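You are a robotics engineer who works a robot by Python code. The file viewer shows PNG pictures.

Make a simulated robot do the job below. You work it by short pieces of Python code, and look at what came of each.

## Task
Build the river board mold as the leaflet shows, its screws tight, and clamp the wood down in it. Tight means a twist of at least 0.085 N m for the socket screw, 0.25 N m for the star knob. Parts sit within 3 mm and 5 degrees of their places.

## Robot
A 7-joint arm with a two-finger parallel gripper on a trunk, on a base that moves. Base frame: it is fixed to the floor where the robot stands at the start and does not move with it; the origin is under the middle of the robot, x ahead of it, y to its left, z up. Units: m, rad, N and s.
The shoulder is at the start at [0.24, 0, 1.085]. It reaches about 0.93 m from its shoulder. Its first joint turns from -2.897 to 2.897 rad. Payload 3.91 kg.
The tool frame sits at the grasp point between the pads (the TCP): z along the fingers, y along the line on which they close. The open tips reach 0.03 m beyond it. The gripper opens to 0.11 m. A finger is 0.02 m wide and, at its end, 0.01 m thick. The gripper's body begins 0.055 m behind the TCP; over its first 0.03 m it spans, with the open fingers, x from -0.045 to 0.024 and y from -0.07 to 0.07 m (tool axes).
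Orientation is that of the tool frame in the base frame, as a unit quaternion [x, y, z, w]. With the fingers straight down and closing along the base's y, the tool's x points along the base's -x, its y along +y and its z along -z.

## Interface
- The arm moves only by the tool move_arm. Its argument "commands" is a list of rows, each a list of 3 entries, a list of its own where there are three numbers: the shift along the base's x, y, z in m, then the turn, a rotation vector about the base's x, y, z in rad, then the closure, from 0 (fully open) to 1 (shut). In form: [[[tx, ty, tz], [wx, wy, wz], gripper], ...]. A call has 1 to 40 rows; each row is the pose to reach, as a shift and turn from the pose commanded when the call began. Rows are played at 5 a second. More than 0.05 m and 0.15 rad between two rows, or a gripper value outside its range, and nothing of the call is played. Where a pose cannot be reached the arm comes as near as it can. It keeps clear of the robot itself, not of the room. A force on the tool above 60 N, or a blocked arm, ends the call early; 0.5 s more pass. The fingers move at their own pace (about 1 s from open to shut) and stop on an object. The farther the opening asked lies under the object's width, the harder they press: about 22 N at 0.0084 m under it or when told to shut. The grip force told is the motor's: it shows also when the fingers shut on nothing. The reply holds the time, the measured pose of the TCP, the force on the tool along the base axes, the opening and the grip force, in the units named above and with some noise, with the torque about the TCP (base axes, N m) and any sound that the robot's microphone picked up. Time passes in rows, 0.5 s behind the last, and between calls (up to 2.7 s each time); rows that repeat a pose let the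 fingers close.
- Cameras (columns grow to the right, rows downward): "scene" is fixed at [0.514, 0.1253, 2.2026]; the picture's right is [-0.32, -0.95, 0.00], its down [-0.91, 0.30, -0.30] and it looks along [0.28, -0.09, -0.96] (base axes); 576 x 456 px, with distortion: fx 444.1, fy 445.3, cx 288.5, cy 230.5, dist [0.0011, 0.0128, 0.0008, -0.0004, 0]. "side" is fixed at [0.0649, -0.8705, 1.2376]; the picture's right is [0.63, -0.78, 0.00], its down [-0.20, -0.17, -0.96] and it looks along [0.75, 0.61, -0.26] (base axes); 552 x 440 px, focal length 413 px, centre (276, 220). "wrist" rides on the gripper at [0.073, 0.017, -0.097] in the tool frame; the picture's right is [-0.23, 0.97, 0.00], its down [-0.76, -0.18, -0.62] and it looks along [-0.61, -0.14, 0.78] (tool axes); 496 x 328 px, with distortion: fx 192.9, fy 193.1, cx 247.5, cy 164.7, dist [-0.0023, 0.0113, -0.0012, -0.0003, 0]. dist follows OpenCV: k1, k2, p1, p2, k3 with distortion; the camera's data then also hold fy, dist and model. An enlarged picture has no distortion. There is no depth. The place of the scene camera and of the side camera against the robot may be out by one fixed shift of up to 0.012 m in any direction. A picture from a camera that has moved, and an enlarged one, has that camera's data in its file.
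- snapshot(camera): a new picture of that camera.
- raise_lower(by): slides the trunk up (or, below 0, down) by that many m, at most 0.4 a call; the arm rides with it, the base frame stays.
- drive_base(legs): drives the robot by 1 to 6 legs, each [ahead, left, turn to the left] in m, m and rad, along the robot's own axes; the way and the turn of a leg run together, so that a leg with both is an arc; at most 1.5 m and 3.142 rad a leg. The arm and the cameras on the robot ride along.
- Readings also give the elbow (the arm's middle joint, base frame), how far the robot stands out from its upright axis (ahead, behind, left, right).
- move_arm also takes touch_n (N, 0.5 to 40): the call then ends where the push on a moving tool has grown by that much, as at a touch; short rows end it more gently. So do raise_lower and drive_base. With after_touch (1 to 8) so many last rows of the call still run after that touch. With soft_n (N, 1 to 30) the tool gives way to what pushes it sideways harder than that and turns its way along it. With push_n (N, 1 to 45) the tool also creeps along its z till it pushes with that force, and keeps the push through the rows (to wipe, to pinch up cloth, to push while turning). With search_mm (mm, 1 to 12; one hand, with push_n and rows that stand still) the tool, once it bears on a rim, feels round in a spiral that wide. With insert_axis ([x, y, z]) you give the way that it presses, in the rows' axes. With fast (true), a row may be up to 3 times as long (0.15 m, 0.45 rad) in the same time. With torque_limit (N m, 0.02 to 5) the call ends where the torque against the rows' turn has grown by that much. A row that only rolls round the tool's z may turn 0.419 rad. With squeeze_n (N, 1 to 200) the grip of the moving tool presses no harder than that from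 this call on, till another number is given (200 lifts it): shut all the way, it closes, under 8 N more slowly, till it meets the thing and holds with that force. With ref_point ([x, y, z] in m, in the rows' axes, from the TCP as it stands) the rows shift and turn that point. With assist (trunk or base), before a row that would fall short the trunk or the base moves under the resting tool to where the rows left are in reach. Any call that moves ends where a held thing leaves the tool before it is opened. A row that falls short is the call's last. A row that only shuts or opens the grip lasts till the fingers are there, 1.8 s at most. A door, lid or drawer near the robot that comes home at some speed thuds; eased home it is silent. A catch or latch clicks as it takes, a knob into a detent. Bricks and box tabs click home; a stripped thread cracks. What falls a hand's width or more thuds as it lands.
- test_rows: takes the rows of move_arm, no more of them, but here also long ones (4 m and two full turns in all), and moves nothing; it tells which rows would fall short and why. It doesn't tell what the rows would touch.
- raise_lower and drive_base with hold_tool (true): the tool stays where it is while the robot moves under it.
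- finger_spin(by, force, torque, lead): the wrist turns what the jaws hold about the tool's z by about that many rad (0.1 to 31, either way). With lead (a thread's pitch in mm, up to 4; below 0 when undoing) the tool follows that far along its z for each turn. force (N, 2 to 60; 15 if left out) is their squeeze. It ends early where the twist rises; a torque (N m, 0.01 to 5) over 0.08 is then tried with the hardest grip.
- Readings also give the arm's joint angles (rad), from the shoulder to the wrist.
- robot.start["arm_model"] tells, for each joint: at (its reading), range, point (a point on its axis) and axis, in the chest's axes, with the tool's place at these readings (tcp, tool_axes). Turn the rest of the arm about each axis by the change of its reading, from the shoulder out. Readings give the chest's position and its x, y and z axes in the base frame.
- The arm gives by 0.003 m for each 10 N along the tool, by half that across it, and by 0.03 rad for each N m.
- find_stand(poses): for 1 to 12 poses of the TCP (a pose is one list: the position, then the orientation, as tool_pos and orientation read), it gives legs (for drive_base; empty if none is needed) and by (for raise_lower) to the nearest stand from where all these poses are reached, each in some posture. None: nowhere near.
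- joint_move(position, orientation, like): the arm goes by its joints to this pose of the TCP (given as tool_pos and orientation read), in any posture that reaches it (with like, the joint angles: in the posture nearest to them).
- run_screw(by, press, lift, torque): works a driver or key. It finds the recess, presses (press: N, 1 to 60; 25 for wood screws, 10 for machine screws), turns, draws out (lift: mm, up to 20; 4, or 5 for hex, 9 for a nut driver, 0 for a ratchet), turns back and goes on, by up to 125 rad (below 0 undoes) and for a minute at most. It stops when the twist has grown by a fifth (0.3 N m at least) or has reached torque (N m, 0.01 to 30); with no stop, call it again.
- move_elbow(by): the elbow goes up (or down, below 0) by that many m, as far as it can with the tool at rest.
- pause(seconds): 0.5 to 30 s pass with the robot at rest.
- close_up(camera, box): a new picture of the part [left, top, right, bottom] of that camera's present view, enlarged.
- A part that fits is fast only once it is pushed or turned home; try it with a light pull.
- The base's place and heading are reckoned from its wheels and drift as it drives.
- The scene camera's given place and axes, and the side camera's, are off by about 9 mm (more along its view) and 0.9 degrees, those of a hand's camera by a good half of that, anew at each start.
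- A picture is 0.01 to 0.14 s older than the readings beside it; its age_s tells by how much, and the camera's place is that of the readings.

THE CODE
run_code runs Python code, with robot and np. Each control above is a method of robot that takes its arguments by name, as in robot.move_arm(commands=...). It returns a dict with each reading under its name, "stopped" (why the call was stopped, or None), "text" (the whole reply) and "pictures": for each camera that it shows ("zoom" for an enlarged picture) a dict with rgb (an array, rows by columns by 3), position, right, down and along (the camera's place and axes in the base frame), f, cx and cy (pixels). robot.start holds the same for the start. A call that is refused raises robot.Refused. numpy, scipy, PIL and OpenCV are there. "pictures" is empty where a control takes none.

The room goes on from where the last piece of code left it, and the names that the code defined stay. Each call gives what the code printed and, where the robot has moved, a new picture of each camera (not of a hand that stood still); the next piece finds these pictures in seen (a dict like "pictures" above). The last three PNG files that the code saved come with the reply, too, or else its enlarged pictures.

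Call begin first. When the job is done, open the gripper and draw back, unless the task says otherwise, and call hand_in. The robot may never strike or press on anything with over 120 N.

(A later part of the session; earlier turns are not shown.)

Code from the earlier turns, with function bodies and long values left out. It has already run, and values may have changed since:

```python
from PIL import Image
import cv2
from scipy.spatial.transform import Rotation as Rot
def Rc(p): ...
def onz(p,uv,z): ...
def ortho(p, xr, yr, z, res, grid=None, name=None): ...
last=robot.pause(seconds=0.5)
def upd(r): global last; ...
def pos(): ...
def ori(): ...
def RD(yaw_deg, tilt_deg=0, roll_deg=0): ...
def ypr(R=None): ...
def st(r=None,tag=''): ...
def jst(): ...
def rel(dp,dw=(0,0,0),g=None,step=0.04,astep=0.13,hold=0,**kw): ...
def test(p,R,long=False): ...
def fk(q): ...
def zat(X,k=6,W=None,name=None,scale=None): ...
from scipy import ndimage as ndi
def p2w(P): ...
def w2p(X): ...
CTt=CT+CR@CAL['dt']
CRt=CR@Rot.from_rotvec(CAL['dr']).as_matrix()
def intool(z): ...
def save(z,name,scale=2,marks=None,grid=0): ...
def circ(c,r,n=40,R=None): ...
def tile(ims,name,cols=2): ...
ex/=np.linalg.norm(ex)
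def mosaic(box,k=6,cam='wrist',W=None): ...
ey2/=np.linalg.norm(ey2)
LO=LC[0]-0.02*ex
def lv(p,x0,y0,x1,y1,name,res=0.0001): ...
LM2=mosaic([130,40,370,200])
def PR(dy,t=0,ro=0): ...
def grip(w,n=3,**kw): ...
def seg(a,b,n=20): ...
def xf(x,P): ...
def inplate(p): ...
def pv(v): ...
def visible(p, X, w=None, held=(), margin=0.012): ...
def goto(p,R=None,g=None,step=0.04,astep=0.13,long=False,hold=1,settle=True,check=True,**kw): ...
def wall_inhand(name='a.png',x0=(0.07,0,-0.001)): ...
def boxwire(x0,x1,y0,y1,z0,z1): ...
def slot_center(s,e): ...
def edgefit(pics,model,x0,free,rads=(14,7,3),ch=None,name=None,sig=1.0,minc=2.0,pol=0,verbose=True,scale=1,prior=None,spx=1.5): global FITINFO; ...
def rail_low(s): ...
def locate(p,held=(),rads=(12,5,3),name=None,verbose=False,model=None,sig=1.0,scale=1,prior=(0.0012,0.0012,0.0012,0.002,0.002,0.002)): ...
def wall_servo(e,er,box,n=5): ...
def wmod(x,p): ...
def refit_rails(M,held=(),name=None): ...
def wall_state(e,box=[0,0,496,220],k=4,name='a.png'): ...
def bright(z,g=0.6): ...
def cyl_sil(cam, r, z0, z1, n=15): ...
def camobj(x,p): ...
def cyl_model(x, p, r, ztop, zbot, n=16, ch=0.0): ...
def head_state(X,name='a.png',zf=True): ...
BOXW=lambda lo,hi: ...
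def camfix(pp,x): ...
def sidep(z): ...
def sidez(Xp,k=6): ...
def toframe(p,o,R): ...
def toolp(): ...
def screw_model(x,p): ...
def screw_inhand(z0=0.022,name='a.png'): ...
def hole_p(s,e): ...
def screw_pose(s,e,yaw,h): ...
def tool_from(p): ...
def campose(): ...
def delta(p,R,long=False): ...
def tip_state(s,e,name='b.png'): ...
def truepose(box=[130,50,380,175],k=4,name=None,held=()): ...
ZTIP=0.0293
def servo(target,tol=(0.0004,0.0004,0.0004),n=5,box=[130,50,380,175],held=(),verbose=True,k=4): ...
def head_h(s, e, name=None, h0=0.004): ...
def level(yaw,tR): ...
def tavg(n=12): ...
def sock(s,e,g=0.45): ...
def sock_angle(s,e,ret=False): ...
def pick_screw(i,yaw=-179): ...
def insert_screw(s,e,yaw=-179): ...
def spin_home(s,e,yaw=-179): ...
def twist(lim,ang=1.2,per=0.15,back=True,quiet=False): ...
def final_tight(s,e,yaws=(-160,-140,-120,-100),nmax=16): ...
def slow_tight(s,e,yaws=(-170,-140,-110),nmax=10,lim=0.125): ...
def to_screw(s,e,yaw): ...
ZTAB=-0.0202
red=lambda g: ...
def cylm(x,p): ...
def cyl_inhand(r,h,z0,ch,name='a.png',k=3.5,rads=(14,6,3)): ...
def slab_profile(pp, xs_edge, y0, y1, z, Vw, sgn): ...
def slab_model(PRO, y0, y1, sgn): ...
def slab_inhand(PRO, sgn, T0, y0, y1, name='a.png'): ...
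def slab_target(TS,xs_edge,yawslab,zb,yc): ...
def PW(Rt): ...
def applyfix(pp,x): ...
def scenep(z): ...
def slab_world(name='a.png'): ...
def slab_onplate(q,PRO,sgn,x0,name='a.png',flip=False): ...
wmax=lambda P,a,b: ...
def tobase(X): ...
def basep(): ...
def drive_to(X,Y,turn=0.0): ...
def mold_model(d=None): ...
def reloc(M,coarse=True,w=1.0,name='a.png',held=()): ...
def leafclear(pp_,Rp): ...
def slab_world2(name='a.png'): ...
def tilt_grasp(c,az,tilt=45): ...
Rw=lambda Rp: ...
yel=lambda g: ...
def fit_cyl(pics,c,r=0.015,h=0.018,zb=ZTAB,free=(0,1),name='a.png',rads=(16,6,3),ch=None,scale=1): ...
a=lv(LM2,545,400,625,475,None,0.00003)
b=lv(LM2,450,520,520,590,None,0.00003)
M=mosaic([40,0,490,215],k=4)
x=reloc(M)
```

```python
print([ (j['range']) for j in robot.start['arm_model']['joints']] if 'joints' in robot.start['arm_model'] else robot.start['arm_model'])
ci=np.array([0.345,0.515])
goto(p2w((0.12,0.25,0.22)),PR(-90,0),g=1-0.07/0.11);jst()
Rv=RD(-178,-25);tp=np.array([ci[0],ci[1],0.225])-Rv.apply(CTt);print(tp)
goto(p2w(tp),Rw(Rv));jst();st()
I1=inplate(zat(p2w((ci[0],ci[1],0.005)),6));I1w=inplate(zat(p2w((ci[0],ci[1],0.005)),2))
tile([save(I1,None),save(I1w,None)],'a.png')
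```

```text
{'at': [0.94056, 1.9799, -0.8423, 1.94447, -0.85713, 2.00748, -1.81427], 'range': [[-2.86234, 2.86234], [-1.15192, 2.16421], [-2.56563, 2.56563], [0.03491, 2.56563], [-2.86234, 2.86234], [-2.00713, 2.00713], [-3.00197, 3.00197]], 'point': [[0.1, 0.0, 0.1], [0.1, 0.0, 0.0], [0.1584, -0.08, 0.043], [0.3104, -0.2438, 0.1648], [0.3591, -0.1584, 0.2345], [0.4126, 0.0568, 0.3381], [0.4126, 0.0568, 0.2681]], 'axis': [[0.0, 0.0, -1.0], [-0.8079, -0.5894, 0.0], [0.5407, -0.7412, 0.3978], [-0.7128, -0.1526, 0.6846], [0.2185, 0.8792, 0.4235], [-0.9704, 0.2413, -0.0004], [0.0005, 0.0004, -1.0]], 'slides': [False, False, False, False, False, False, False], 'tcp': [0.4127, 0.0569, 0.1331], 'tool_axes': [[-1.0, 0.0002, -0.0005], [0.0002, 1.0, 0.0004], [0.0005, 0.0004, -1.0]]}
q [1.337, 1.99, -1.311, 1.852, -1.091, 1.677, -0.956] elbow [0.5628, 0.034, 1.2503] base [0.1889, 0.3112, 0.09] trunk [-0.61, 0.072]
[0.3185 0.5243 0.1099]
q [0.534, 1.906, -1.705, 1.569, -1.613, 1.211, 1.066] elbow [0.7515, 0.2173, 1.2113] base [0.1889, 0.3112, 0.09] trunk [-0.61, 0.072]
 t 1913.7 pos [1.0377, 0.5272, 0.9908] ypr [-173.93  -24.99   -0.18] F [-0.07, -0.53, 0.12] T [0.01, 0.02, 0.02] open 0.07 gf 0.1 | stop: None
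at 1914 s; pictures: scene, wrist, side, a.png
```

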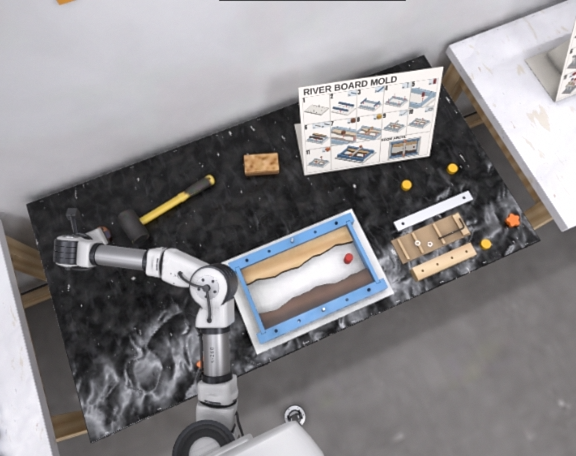

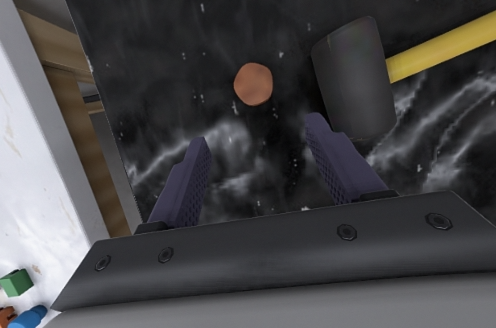

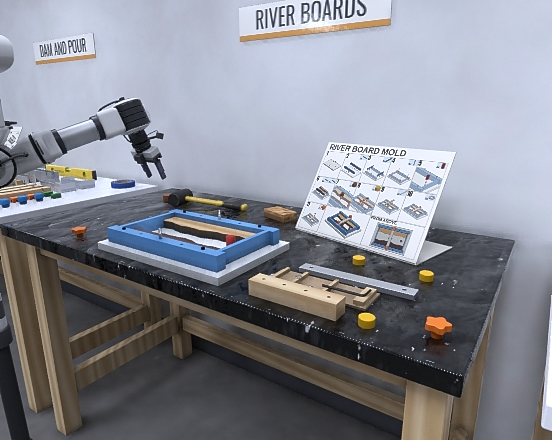

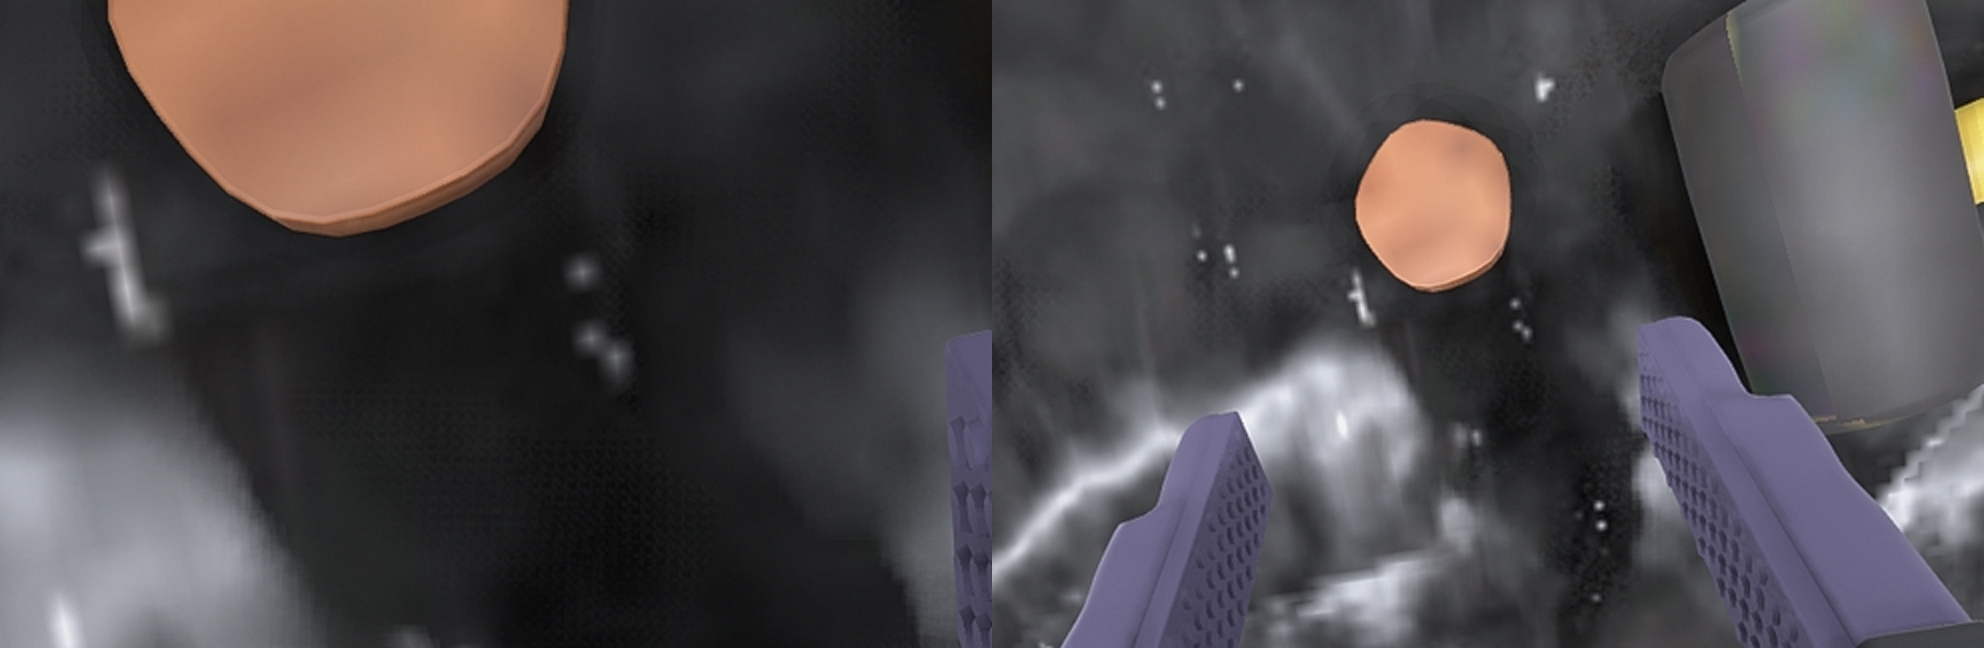

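```python
print(onz(I1w,((1433-992)/2,204/2),0.005))
ci=onz(I1w,((1433-992)/2,204/2),0.005)[:2]
tp=np.array([ci[0],ci[1],0.215])-Rv.apply(CTt)
goto(p2w(tp),Rw(Rv));st()
I1=inplate(zat(p2w((ci[0],ci[1],0.005)),5))
def polar_edge(g,c,r0,r1,n=360,mode='grad'):
    th=np.arange(n)*2*np.pi/n;rr=np.arange(r0,r1,0.25)
    # image: up=+X, right=-Y ; theta from +X toward +Y
    U=c[0]-np.sin(th)[:,None]*rr;V=c[1]-np.cos(th)[:,None]*rr
    P=ndi.map_coordinates(g,[V,U],order=1)
    if mode=='grad': k=np.argmin(np.gradient(ndi.gaussian_filter1d(P,4,axis=1),axis=1),1)
    else: k=np.argmin(ndi.gaussian_filter1d(P,4,axis=1),1)
    return th,rr[k],P
res=0.0001
io=ortho(I1,(ci[0]-0.03,ci[0]+0.03),(ci[1]-0.03,ci[1]+0.03),0.0048,res)
g=io[...,0].astype(float)-io[...,2]*0.5
th,rr,P=polar_edge(g,(300,300),150,260)
pts=np.c_[np.cos(th)*rr,np.sin(th)*rr]*res
def centroid(p):
    x,y=p.T;x2,y2=np.roll(x,-1),np.roll(y,-1);c=x*y2-x2*y;return np.array([((x+x2)*c).sum(),((y+y2)*c).sum()])/(3*c.sum())
def rprof(p,n=360):
    q=p-centroid(p);a=np.arctan2(q[:,1],q[:,0])%(2*np.pi);o=np.argsort(a)
    return np.interp(np.arange(n)*2*np.pi/n,a[o],np.linalg.norm(q,axis=1)[o],period=2*np.pi)
ci=ci+centroid(pts);RI=rprof(pts);print(ci,RI.mean(),RI.min(),RI.max())
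F=np.fft.rfft(RI)/180
for k in range(1,9): print(k,round(abs(F[k])*1e3,3),round(np.degrees(-np.angle(F[k]))/k,1))
save(I1,'a.png');Image.fromarray(io).save('b.png')
```

```text
[0.378  0.5246 0.005 ]
 t 1915.0 pos [1.0701, 0.5385, 0.9794] ypr [-173.93  -24.99   -0.18] F [0.15, -0.04, 0.03] T [0.0, 0.02, -0.02] open 0.07 gf 0.0 | stop: None 
[0.3789 0.525 ] 0.020704149604356674 0.020093792451769565 0.021392248795951176
1 0.0 43.4
2 0.019 88.6
3 0.011 -59.1
4 0.006 42.1
5 0.557 11.4
6 0.007 -13.6
7 0.006 18.4
8 0.007 0.7
at 1915 s; pictures: scene, wrist, side, a.png, b.png
```

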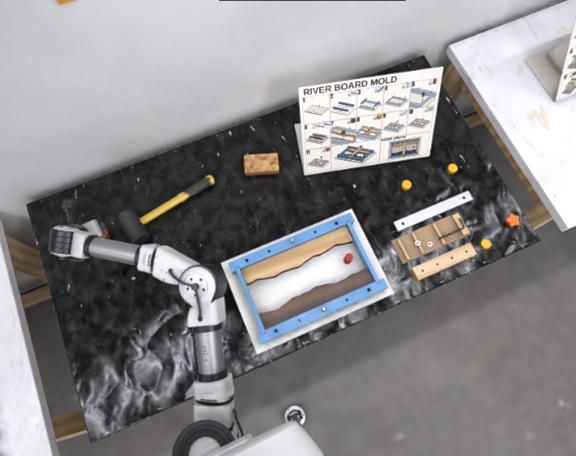

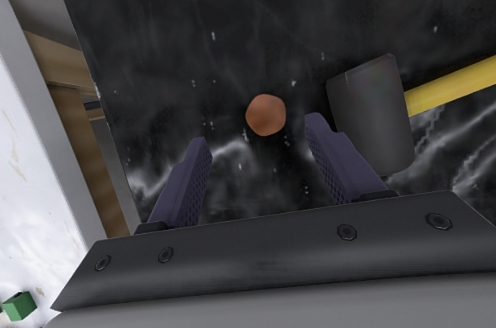

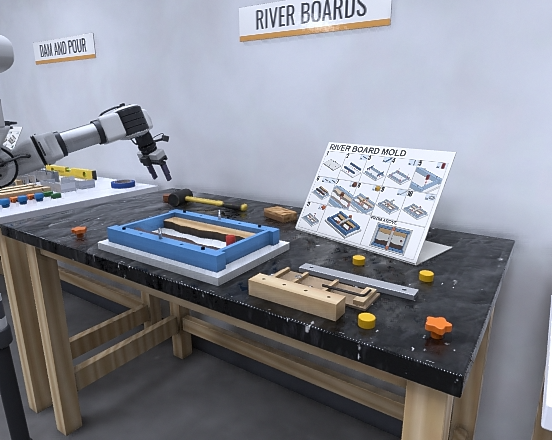

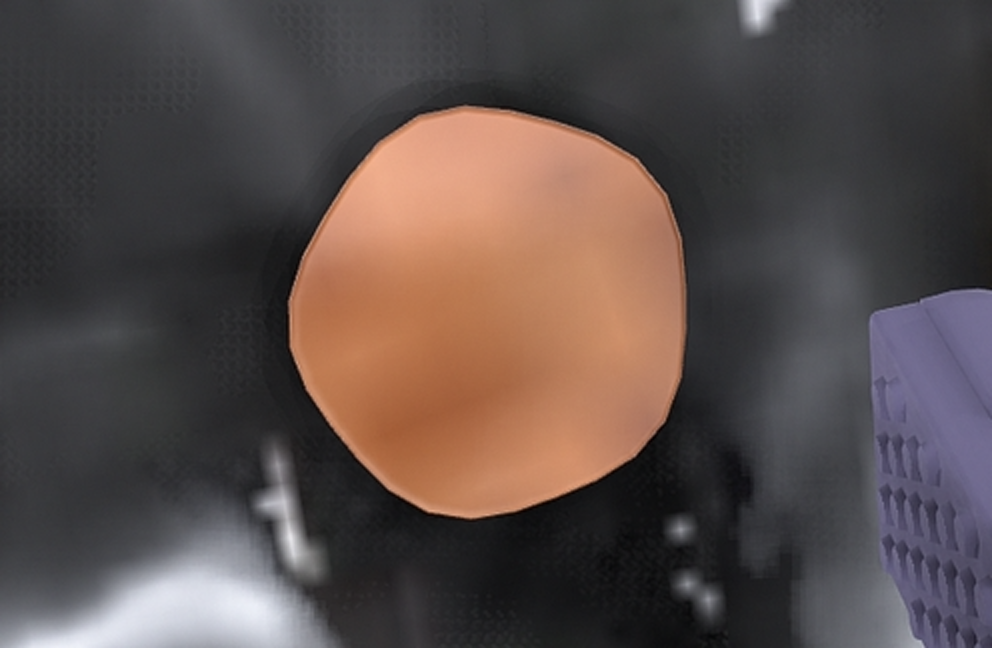

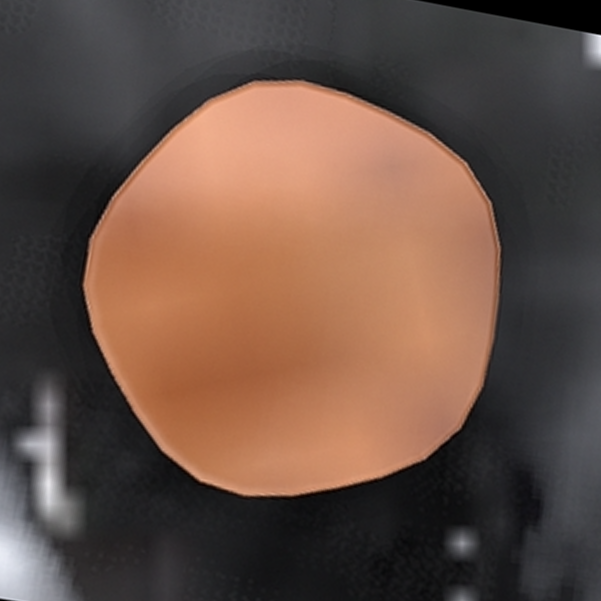

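```python
for k in range(9,60):
    if abs(F[k])*1e3>0.012: print(k,round(abs(F[k])*1e3,3),round(np.degrees(-np.angle(F[k]))/k,2))
# leaflet geometry from the rail holes in panel 7
P7=lv(LM2,350,405,890,700,None)
def leaf_prof(img,c,sc,name,sq=0.53,az=35.0,skew=0.0):
    # un-squash to a top view: up=+X, right=-Y
    n=600;xs=(300-np.arange(n))*0.1;X,Y=np.meshgrid(xs,xs,indexing='ij')
    a=np.radians(az);u=(X*np.sin(a)-Y*np.cos(a))*sc;v=-(X*np.cos(a)+Y*np.sin(a))*sc*sq+skew*u
    t=cv2.remap(img,(u+c[0]).astype(np.float32),(v+c[1]).astype(np.float32),cv2.INTER_CUBIC)
    g=t[...,0].astype(float);th,rr,P=polar_edge(g,(300,300),180,228,mode='min')
    p=np.c_[np.cos(th)*rr,np.sin(th)*rr]*1e-4;R_=rprof(p);F_=np.fft.rfft(R_)/180
    print(name,centroid(p)*1e3,R_.mean(),[(k,round(abs(F_[k])*1e3,2),round(np.degrees(-np.angle(F_[k]))/k,1)) for k in range(2,8)])
    for q in p[::3]: cv2.circle(t,(int(round(300-q[1]*1e4)),int(round(300-q[0]*1e4))),1,(0,255,0),-1)
    return t,R_
t1,RL1=leaf_prof(a,(401,231),12.45,'inset',skew=0.009)
t2,RL2=leaf_prof(b,(347,232),10.9,'panel',skew=0.009)
a2=np.clip((a.astype(float)-25)*4,0,255).astype(np.uint8)
tile([t1,t2,a2],'a.png',3)
```

```text
23 0.028 -4.09
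28 0.054 -1.28
33 0.012 0.5
inset [0.7647 0.4856] 0.020662920246244384 [(2, np.float64(0.09), np.float64(-30.4)), (3, np.float64(0.21), np.float64(34.0)), (4, np.float64(0.06), np.float64(-11.7)), (5, np.float64(0.71), np.float64(-0.9)), (6, np.float64(0.11), np.float64(-26.0)), (7, np.float64(0.01), np.float64(7.7))]
panel [0.8345 0.5576] 0.020673876524247795 [(2, np.float64(0.08), np.float64(46.3)), (3, np.float64(0.34), np.float64(38.9)), (4, np.float64(0.09), np.float64(27.2)), (5, np.float64(0.56), np.float64(-2.0)), (6, np.float64(0.14), np.float64(-19.8)), (7, np.float64(0.06), np.float64(-23.7))]
at 1915 s; pictures: none, as the robot has not moved
```

```python
t1,RL1=leaf_prof(a,(401,225),12.45,'inset',skew=0.009)
t2,RL2=leaf_prof(b,(347,226),10.9,'panel',skew=0.009)
tile([t1,t2],'c.png',2);Image.fromarray(a2).save('d.png')
```

```text
inset [ 0.0419 -0.0177] 0.02063880506052852 [(2, np.float64(0.08), np.float64(-21.3)), (3, np.float64(0.16), np.float64(33.8)), (4, np.float64(0.04), np.float64(-13.0)), (5, np.float64(0.68), np.float64(-0.9)), (6, np.float64(0.06), np.float64(-27.0)), (7, np.float64(0.0), np.float64(1.1))]
panel [-0.005   0.0152] 0.020668073973838165 [(2, np.float64(0.12), np.float64(38.9)), (3, np.float64(0.33), np.float64(39.7)), (4, np.float64(0.09), np.float64(35.6)), (5, np.float64(0.54), np.float64(-2.0)), (6, np.float64(0.13), np.float64(-17.9)), (7, np.float64(0.04), np.float64(-14.7))]
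at 1915 s; pictures: c.png, d.png
```

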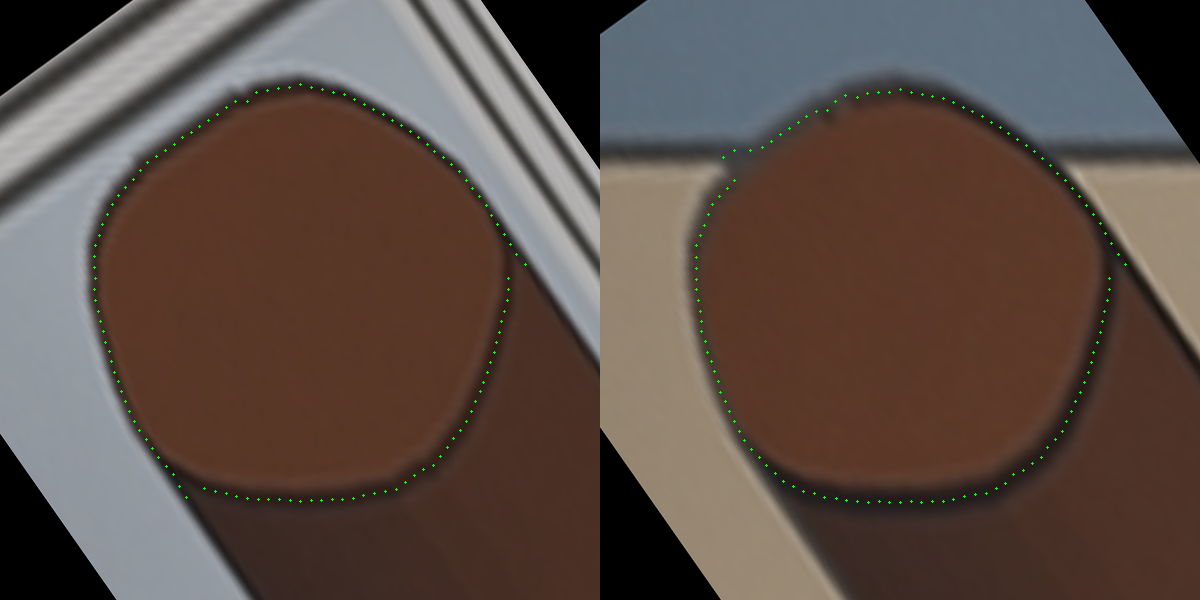

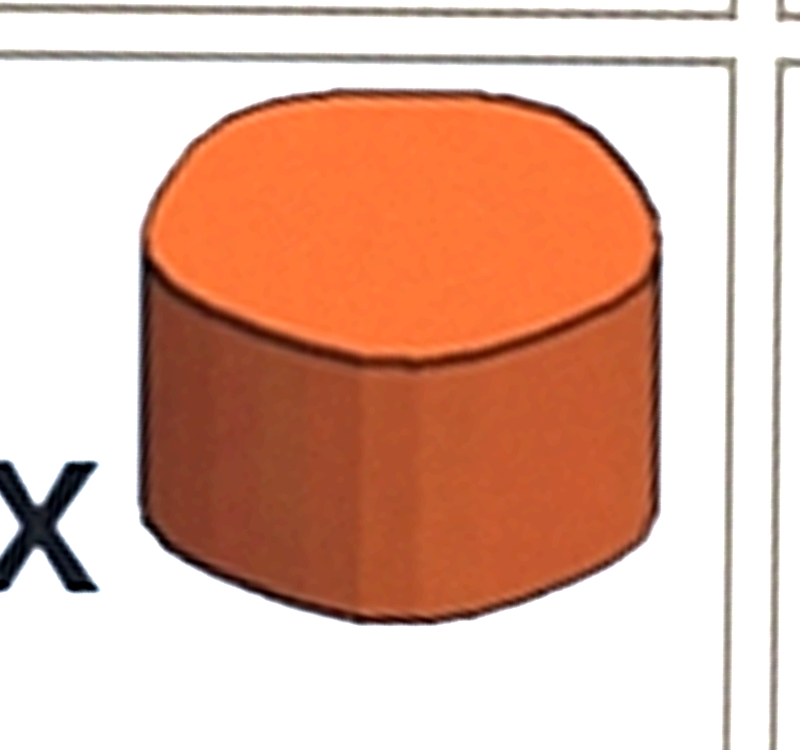

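```python
def isl_poly(n=28):
    t=np.arange(n)*2*np.pi/n;r=0.02078+0.00062*np.cos(5*t);return np.c_[r*np.cos(t),r*np.sin(t)]
def isl_model(x,p,inner=True):
    V=isl_poly()*(1+x[7]/0.0207);cam=camobj(x,p);out=[]
    for i in range(28):
        a_,b_=V[i],V[(i+1)%28];m=(a_+b_)/2;t=(b_-a_)/np.linalg.norm(b_-a_);n=np.array([t[1],-t[0]])
        facing=(cam[:2]-m)@n>0
        for s in (0.25,0.75):
            q=a_+(b_-a_)*s
            out.append([q[0],q[1],0.0003 if facing else x[6]-0.0003,t[0],t[1],0])
    return np.array(out)
red=lambda g:g[...,0]-g[...,2]
Rg=RD(-168.5,0);pg=np.array([ci[0],ci[1],ZTAB+ZTIP+0.007])
print(test(p2w(pg),Rw(Rg))['text'],test(p2w(pg+(0,0,0.06)),Rw(Rg))['text'])
goto(p2w(pg+(0,0,0.06)),Rw(Rg),g=1-0.062/0.11);st();jst()
I2=inplate(zat(p2w((ci[0],ci[1],-0.007)),3.5))
x=edgefit([I1,I2],isl_model,[ci[0],ci[1],ZTAB,0,0,np.radians(11.5),0.025,0],[0,1,5,6,7],ch=red,name='a.png',scale=2,rads=(12,5,3))
```

```text
every row is in reach every row is in reach
 t 1916.9 pos [1.0993, 0.5289, 0.9598] ypr [-164.37   -0.      0.  ] F [-0.16, -0.46, -0.04] T [-0.06, -0.03, 0.0] open 0.062 gf 0.1 | stop: None 
q [0.15, 1.731, -1.728, 0.702, -1.349, 1.593, 0.356] elbow [0.7882, 0.346, 1.1499] base [0.1889, 0.3112, 0.09] trunk [-0.61, 0.072]
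fit n 104 inl 94 med 0.2 t mm [378.88 524.99 -20.2 ] rot deg [ 0.    0.   11.31] extra [28.2  -0.31] sd [ 0.06  0.05 15.82  0.33  0.06]
at 1917 s; pictures: scene, wrist, side, a.png
```

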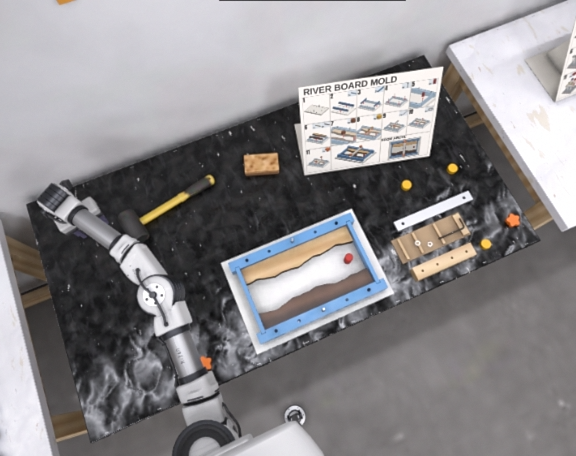

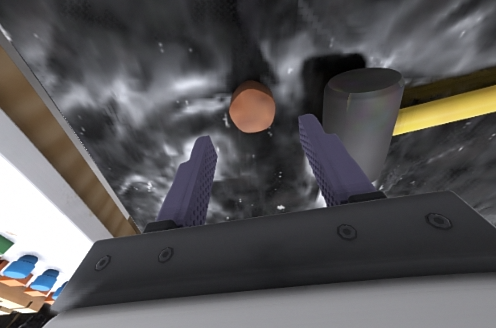

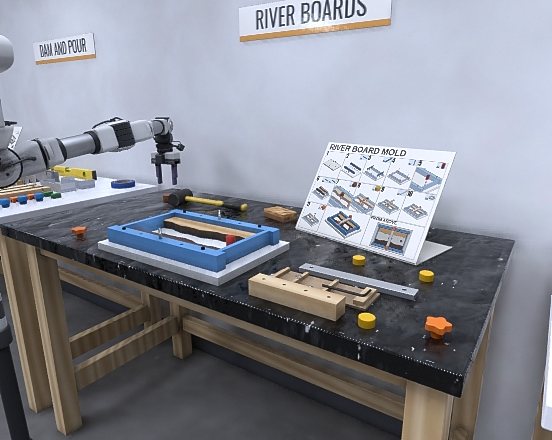

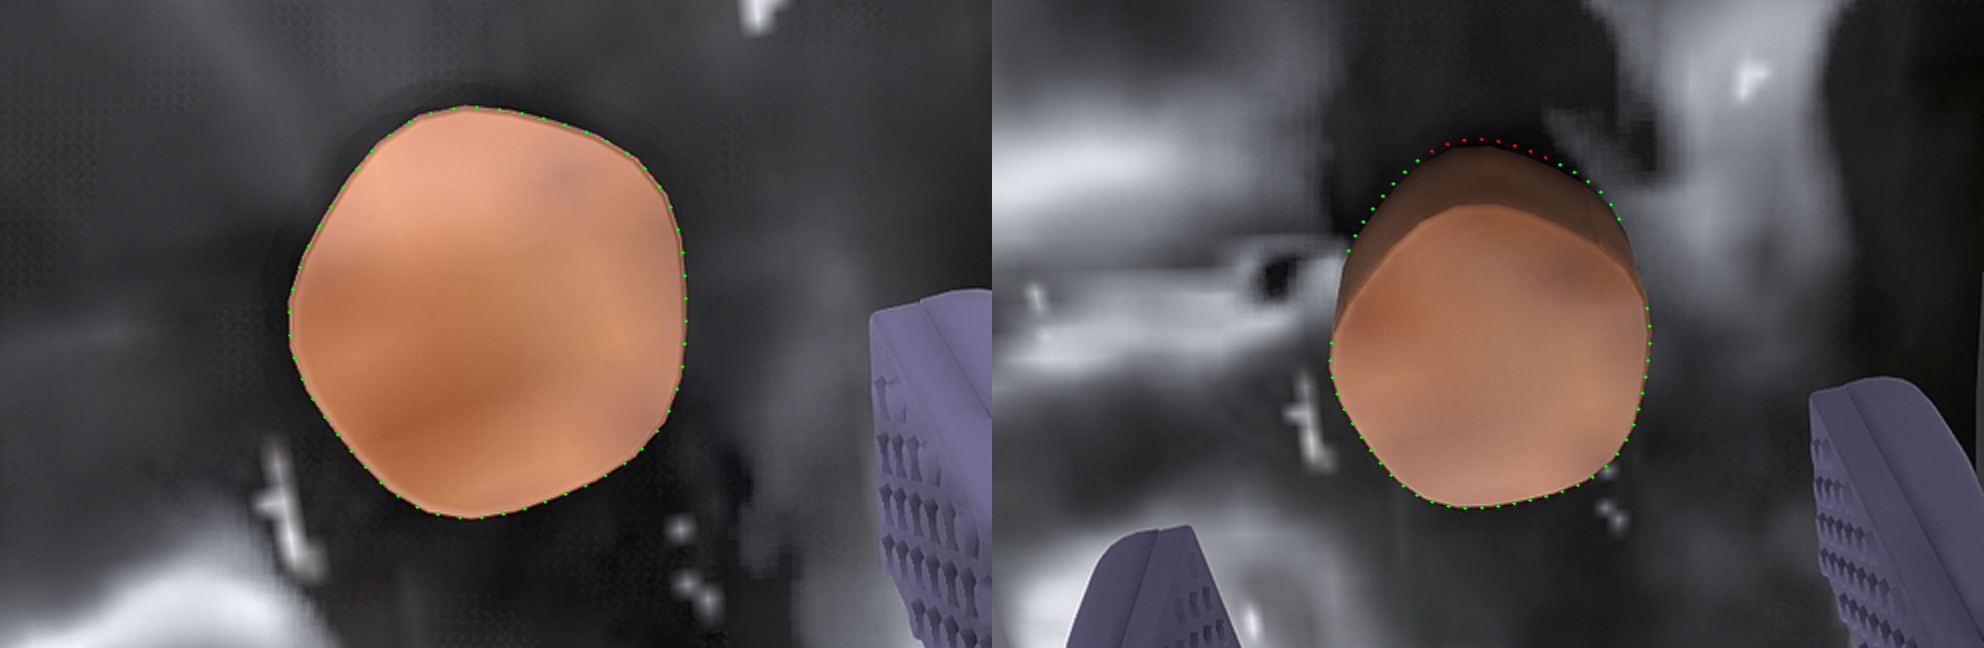

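```python
x=edgefit([I1,I2],isl_model,[ci[0],ci[1],ZTAB+0.002,0,0,np.radians(11.5),0.025,0],[0,1,2,5,7],ch=None,rads=(12,5,3))
pg=np.array([x[0]+0.001,x[1],ZTAB+ZTIP+0.008])
goto(p2w(pg),Rw(Rg),step=0.01,touch_n=4);st()
I3=inplate(zat(p2w((ci[0],ci[1],-0.007)),3))
grip(0.046,3);grip(0.0,5,squeeze_n=200);st()
rel((0,0,0.05),step=0.015,hold=1);st()
def isl_inhand(x0=None,name='a.png'):
    z=intool(zat(pos()+ori().apply((0,0,0.025)),3))
    def mod(x,p):
        m=isl_model(x,p);return m[visible(p,xf(x,m[:,:3]),margin=0.004)] if 0 else m
    x0=[0,0,ZTIP+0.008,np.pi,0,0,0.025,-0.0002] if x0 is None else x0
    m=isl_model(np.array(x0,float),z);ok=visible(z,xf(np.array(x0,float),m[:,:3]),margin=0.006);m=m[ok]
    return edgefit(z,m,x0,[0,1,2,3,4,5],name=name,scale=2,rads=(14,6,3),prior=[0.002,0.001,0.002,0.01,0.01,0.1,1,1])
Rt=(Rg.inv()*Rot.from_euler('z',11.4,degrees=True));print(Rt.as_euler('xyz'))
xi=isl_inhand([0,0,ZTIP+0.008,*Rt.as_euler('xyz'),0.025,-0.0002])
```

```text
fit n 111 inl 111 med 0.25 t mm [378.94 525.   -17.  ] rot deg [ 0.    0.   11.36] extra [25.   -0.33] sd [ 0.06  0.05  0.27 15.56  0.05]
 t 1920.2 pos [1.1005, 0.531, 0.8974] ypr [-164.37   -0.11    0.02] F [-0.15, 0.05, 0.26] T [0.04, 0.0, 0.0] open 0.062 gf 0.1 | stop: None 
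 t 1923.0 pos [1.1005, 0.5311, 0.8974] ypr [-164.37    0.02    0.11] F [0.02, 0.24, 0.12] T [-0.03, -0.02, 0.02] open 0.0409 gf 22.1 | stop: None 
 t 1924.2 pos [1.0993, 0.5295, 0.9482] ypr [-164.37   -0.      0.  ] F [0.6, -0.2, 0.6] T [0.0, 0.02, 0.03] open 0.0409 gf 22.4 | stop: None 
[-3.1416  0.      0.0017]
fit n 42 inl 42 med 0.19 t mm [-1.78 -0.06 36.05] rot deg [-179.99    0.08   -0.23] extra [25.  -0.2] sd [ 0.2   0.14  0.29  9.1   9.78 28.37]
at 1924 s; pictures: scene, wrist, side, a.png
```

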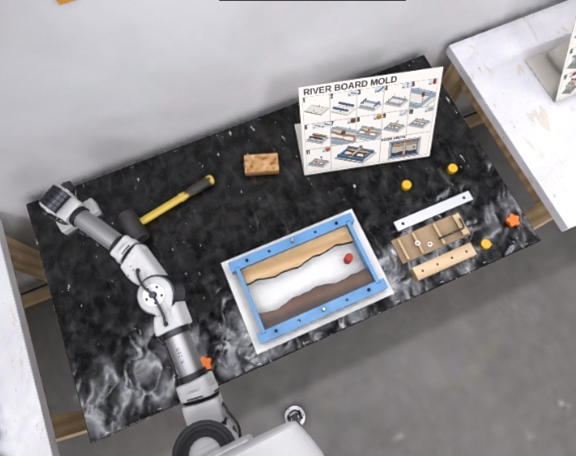

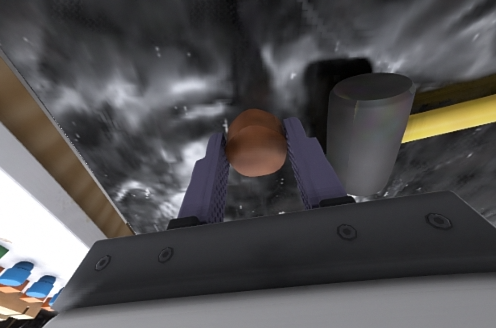

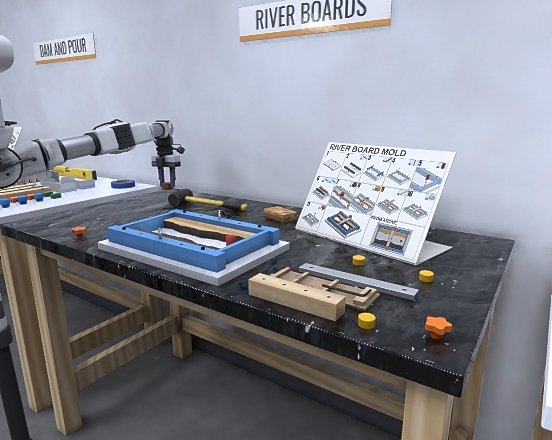

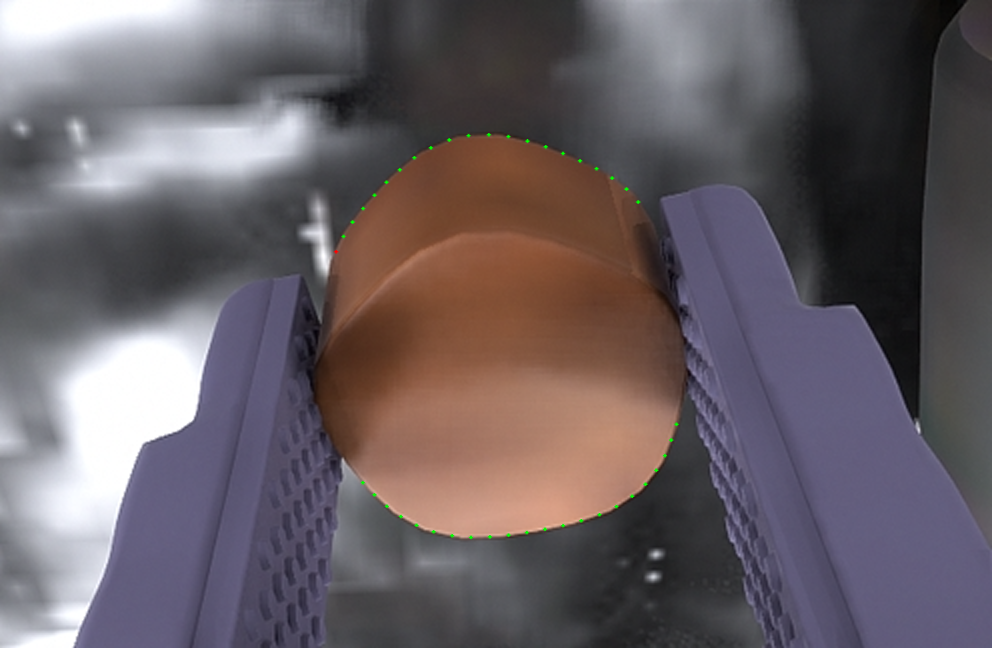

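```python
inh=xi[:3].copy()
goto(p2w((0.36,0.51,0.14)),Rw(Rg))
Rp=RD(-180,0);tgt=np.array([0,0,0.0])-Rp.apply(inh);print(tgt)
goto(p2w((0.1,0.2,0.16)),Rw(Rp))
goto(p2w(tgt+(0,0,0.07)),Rw(Rp));jst()
HI=[circ((inh[0],inh[1],inh[2]-0.025),0.023),circ(inh,0.023)];HI=[np.vstack(HI)]
tp,tR,q=truepose([20,0,480,215],k=3,name='a.png',held=HI);print(tp,ypr(tR),FITINFO,w2p(pos()))
```

```text
[ 0.0018 -0.0001  0.0361]
OFF BY [ 0.0051 -0.0022 -0.0009]
q [1.847, 1.775, -1.47, 1.843, -1.347, 1.614, 0.03] elbow [0.3959, -0.0194, 1.1721] base [0.1889, 0.3112, 0.09] trunk [-0.61, 0.072]
[0.0003 0.0015 0.1093] [179.9017   0.2182   0.1188] {'n': 68, 'inl': 68, 'sd': array([0.0002, 0.0004, 0.0002, 0.001 , 0.0014, 0.001 ])} [0.0008 0.0024 0.1085]
at 1931 s; pictures: scene, wrist, side, a.png
```

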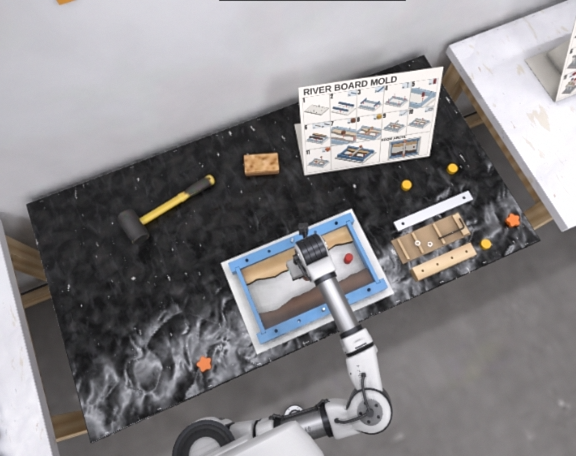

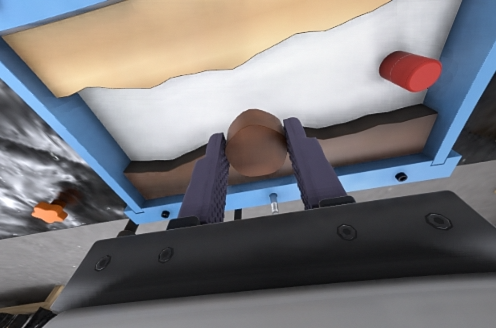

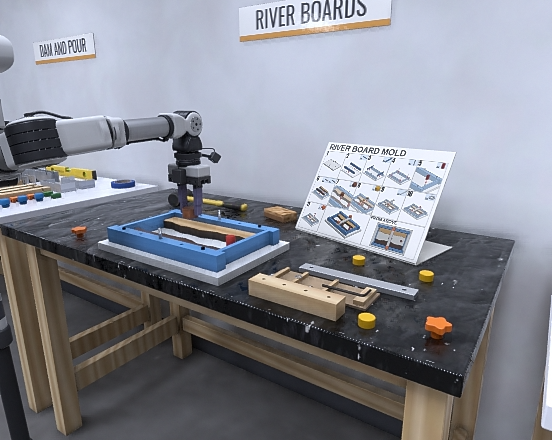

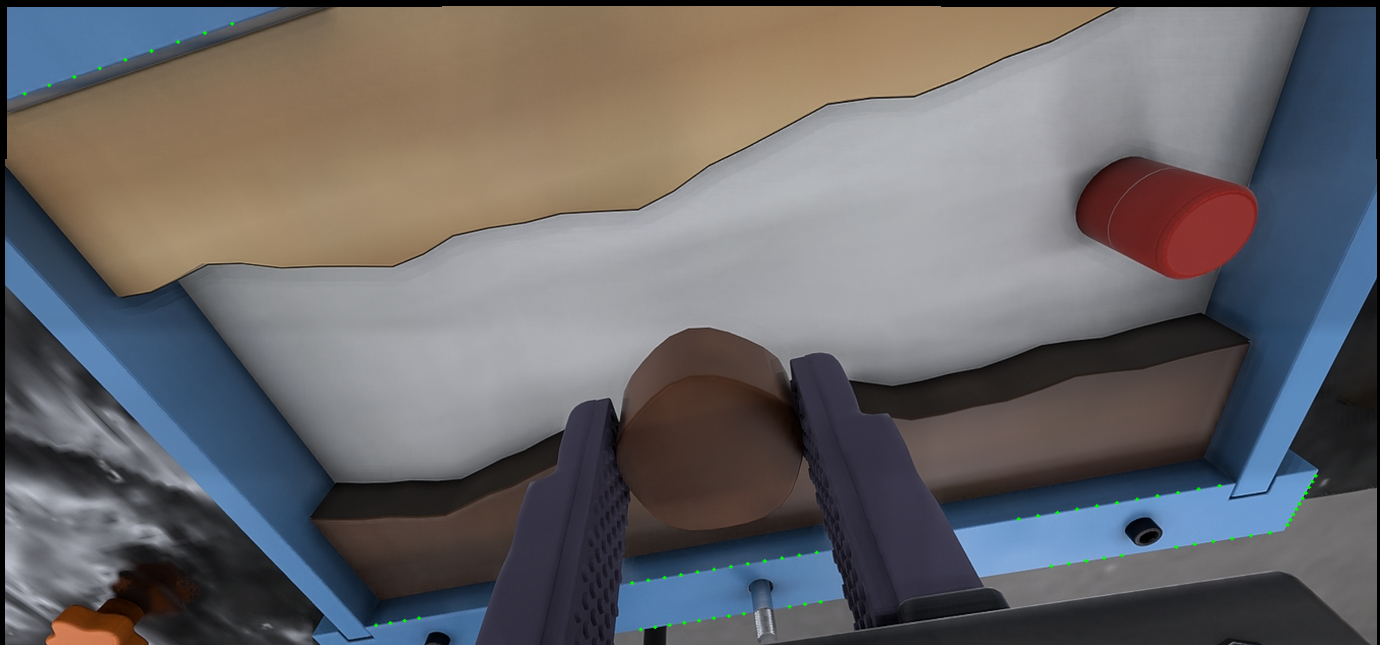

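```python
off=tp-w2p(pos());print(off)
def readavg(n=4):
    P=[]
    for i in range(n): upd(robot.pause(seconds=0.5));P.append(w2p(pos()))
    return np.mean(P,0)
def nudge(target,off=np.zeros(3),n=3,tol=0.0005):
    for i in range(n+1):
        e=np.array(target)-(readavg(3)+off);print('  nudge err',(e*1e3).round(2))
        if np.linalg.norm(e[:2])<tol or i==n: break
        rel(pv(e*(1 if i==0 else 0.8)),hold=1)
rel(pv(tgt+(0,0,0.007)-tp),step=0.012,hold=1,touch_n=5);st()
nudge(tgt+(0,0,0.006),off)
tp,tR,q=truepose([20,0,480,215],k=3,name='a.png',held=HI);print(tp,ypr(tR),FITINFO,w2p(pos()))
```

```text
[-0.0005 -0.0009  0.0008]
 t 1934.4 pos [0.76, -0.0207, 0.9209] ypr [-175.99    0.23   -0.01] F [-0.3, 0.1, -0.9] T [0.01, 0.0, 0.0] open 0.0409 gf 22.2 | stop: None 
  nudge err [0.88 1.52 1.03]
  nudge err [ 0.58  1.54 -1.5 ]
  nudge err [-1.69 -0.7   0.63]
  nudge err [ 1.48 -1.2   1.23]
Traceback (most recent call last):
  File "code45", line 61, in locate
    x=edgefit(ps,lambda x,a:ms[id(a)],np.r_[c0,0,0,0],range(6),rads=rads,name=name,verbose=verbose,sig=sig,scale=scale,prior=prior)
  File "code45", line 33, in edgefit
    s_=least_squares(res,x[free],x_scale=1e-3)
  File "code45", line 31, in res
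    r=raw(v);r=np.sign(r)*fs*np.sqrt(np.log1p((r/fs)**2))
  File "code45", line 28, in raw
    return np.concatenate(o)
           ~~~~~~~~~~~~~~^^^
ValueError: need at least one array to concatenate
at 1942 s; pictures: scene, wrist, side, 3585_zoom.png, 3586_zoom.png, 3587_zoom.png
```

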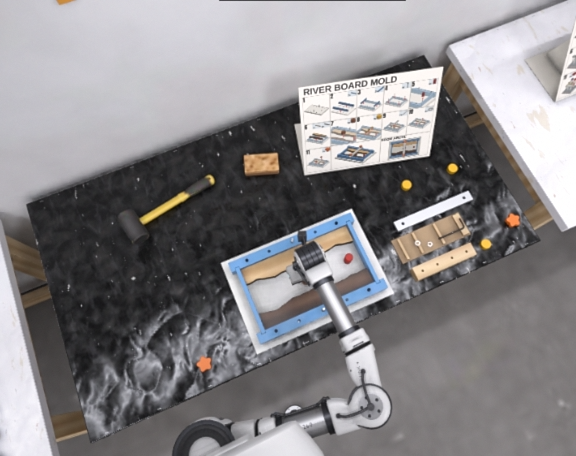

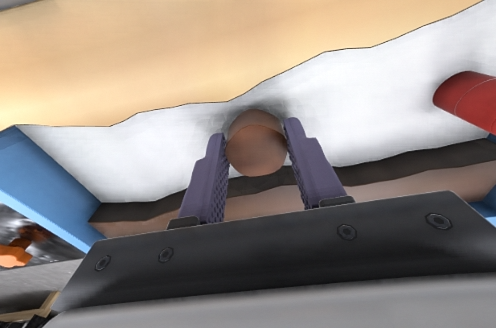

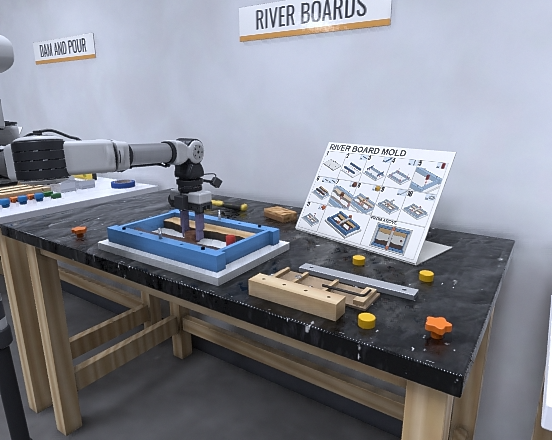

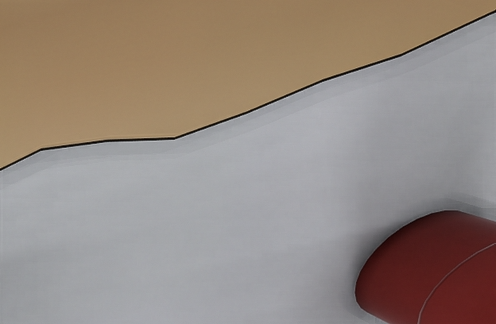

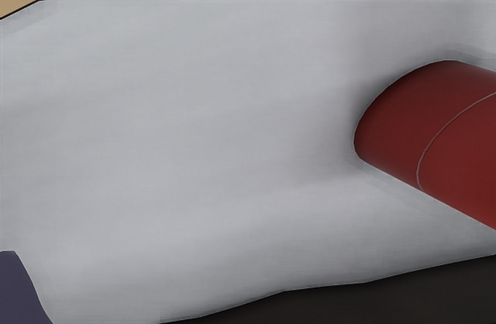

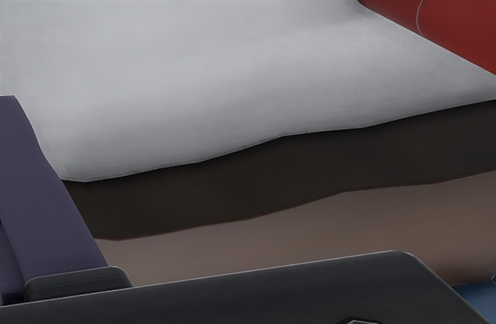

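```python
def trace(p,uvs,z,step=0.004,rad=4,dark=False):
    out=[];g=ndi.gaussian_filter(p['rgb'].astype(np.float32),(0.8,0.8,0))
    for a_,b_ in zip(uvs[:-1],uvs[1:]):
        a_=np.array(a_,float);b_=np.array(b_,float);L=np.linalg.norm(b_-a_);t=(b_-a_)/L;n=np.array([-t[1],t[0]])
        ss=np.linspace(0.15,0.85,max(3,int(L/8)));E=[]
        for s in ss:
            sd=np.arange(-rad-1,rad+1.01,0.25);pt=a_+(b_-a_)*s+sd[:,None]*n
            pr=np.stack([ndi.map_coordinates(g[...,c],[pt[:,1],pt[:,0]],order=1) for c in range(3)],-1)
            E.append(sd[4:-4][np.linalg.norm(pr[8:]-pr[:-8],axis=1).argmax()])
        k=np.polyfit(ss,E,1)
        A=onz(p,a_+(b_-a_)*0.15+n*np.polyval(k,0.15),z);B=onz(p,a_+(b_-a_)*0.85+n*np.polyval(k,0.85),z)
        out.append(seg(A,B,max(2,int(np.linalg.norm(A-B)/step))))
    return np.vstack(out)
QI=q
LS=np.r_[trace(QI,[(282,267),(394,265),(424,254),(454,235)],0.025),trace(QI,[(560,214),(637,209),(675,191),(710,165),(828,103),(868,98),(914,96),(1003,58),(1053,41),(1110,12)],0.025)]
DS=np.r_[trace(QI,[(335,483),(462,478),(560,432)],0.0),trace(QI,[(893,385),(977,367),(1042,345),(1105,338),(1200,313)],0.0)]
SLM=np.r_[LS,DS]
def lowpose(held=(),name='a.png',model=None,box=[20,0,480,215]):
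    M=mosaic(box,k=3);pp=inplate(M);m=SLM if model is None else model
    m=m[visible(pp,m[:,:3],held=held)];c0,R0=tool_from(pp);mm=m.copy();mm[:,:3]-=c0
    x=edgefit(pp,mm,np.r_[c0,0,0,0],range(6),rads=(14,5,3),name=name,prior=(0.001,0.001,0.001,0.0015,0.0015,0.0015),verbose=False)
    Rx=Rot.from_euler('xyz',x[3:6]);cp=Rx.inv().apply(pp['position']-x[:3])+c0;cR=Rx.inv().as_matrix()@Rc(pp)
    tR=Rot.from_matrix(cR@CRt.T);tp=cp-tR.apply(CTt);print('pic pose',c0*1e3,'fit',tp*1e3,ypr(tR).round(2),FITINFO['inl'],FITINFO['n'])
    return tp,tR
tp,tR=lowpose(HI);print('island bottom',(tp+tR.apply(inh))*1e3)
```

```text
pic pose [ 2.8075  1.3196 40.6755] fit [ 1.7191  1.6818 40.0871] [179.89   0.13   0.09] 55 58
island bottom [-0.1426  1.692   4.0381]
at 1942 s; pictures: a.png
```

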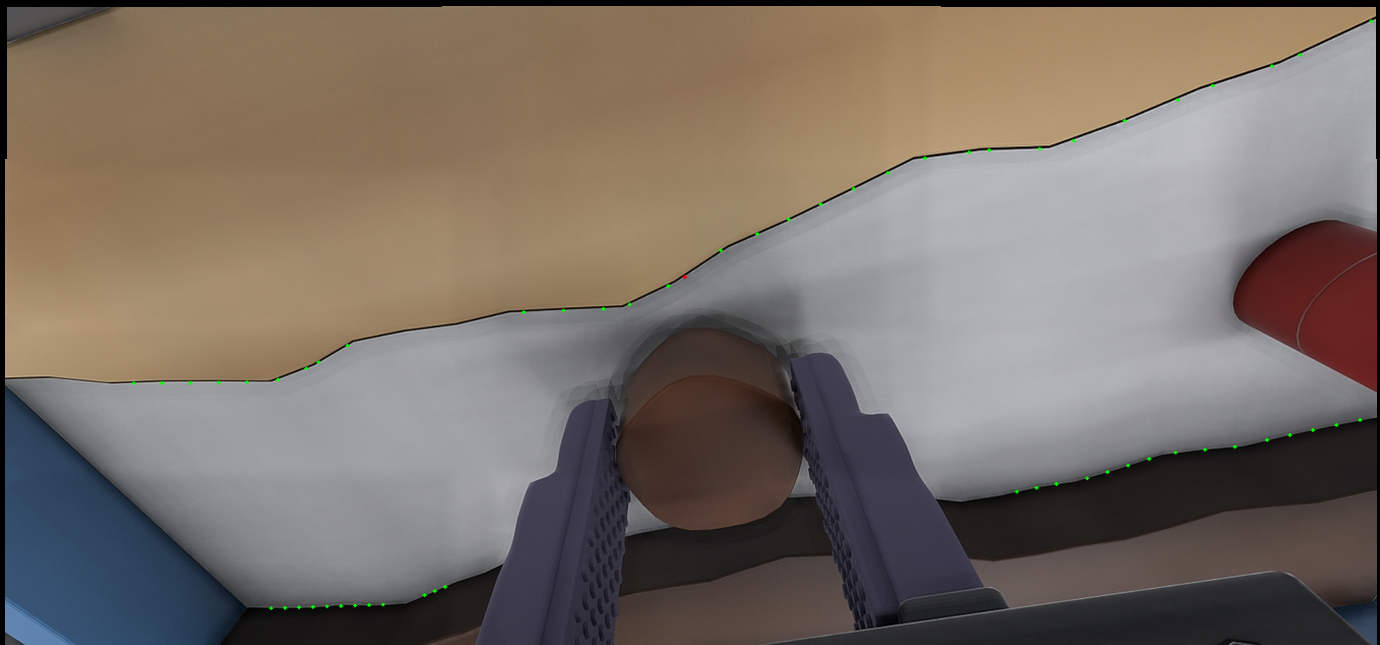

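```python
for i in range(3):
    e=np.array([0,0,0.0035])-(tp+tR.apply(inh))
    if np.linalg.norm(e[:2])<0.0005: break
    rel(pv(e*(1 if i==0 else 0.7)),hold=1);upd(robot.pause(seconds=0.5));tp,tR=lowpose(HI,None);print('island bottom',(tp+tR.apply(inh))*1e3)
r=rel((0,0,-0.007),step=0.0015,touch_n=2.5);st()
tp,tR=lowpose(HI,None);print('island bottom',(tp+tR.apply(inh))*1e3)
if r['stopped'] and np.linalg.norm((tp+tR.apply(inh))[:2])<0.0012:
    grip(0.06,4);st()
    rel((0,0,0.06),step=0.015,hold=1)
    goto(p2w((-0.02,0.0,0.17)),Rw(RD(-180,-10)))
    tp,tR,q=truepose([20,0,480,215],k=3);print(FITINFO)
    x=edgefit(q,isl_model,[0,0,0,0,0,0,0.025,-0.0003],[0,1,5],name='a.png',rads=(8,4,3))
```

```text
pic pose [ 1.9504  0.0793 39.8966] fit [ 1.8721 -0.3165 40.0511] [179.84   0.08   0.04] 56 57
island bottom [ 0.0417 -0.2754  4.0005]
 t 1944.2 pos [0.7607, -0.0209, 0.918] ypr [-175.99    0.12    0.11] F [-0.5, 0.5, -0.3] T [0.01, -0.03, 0.05] open 0.0409 gf 22.1 | stop: stopped in row 4: the force on the tool changed by as much as was asked; the commanded pose now lies on the row's line, as far along as the tool got 
pic pose [ 0.9897 -0.6001 36.4337] fit [ 1.2973 -1.2115 37.0972] [179.83   0.03   0.03] 54 57
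island bottom [-0.5023 -1.1661  1.0451]
at 1944 s; pictures: scene, wrist, side, 3619_zoom.png, 3620_zoom.png, 3621_zoom.png
```

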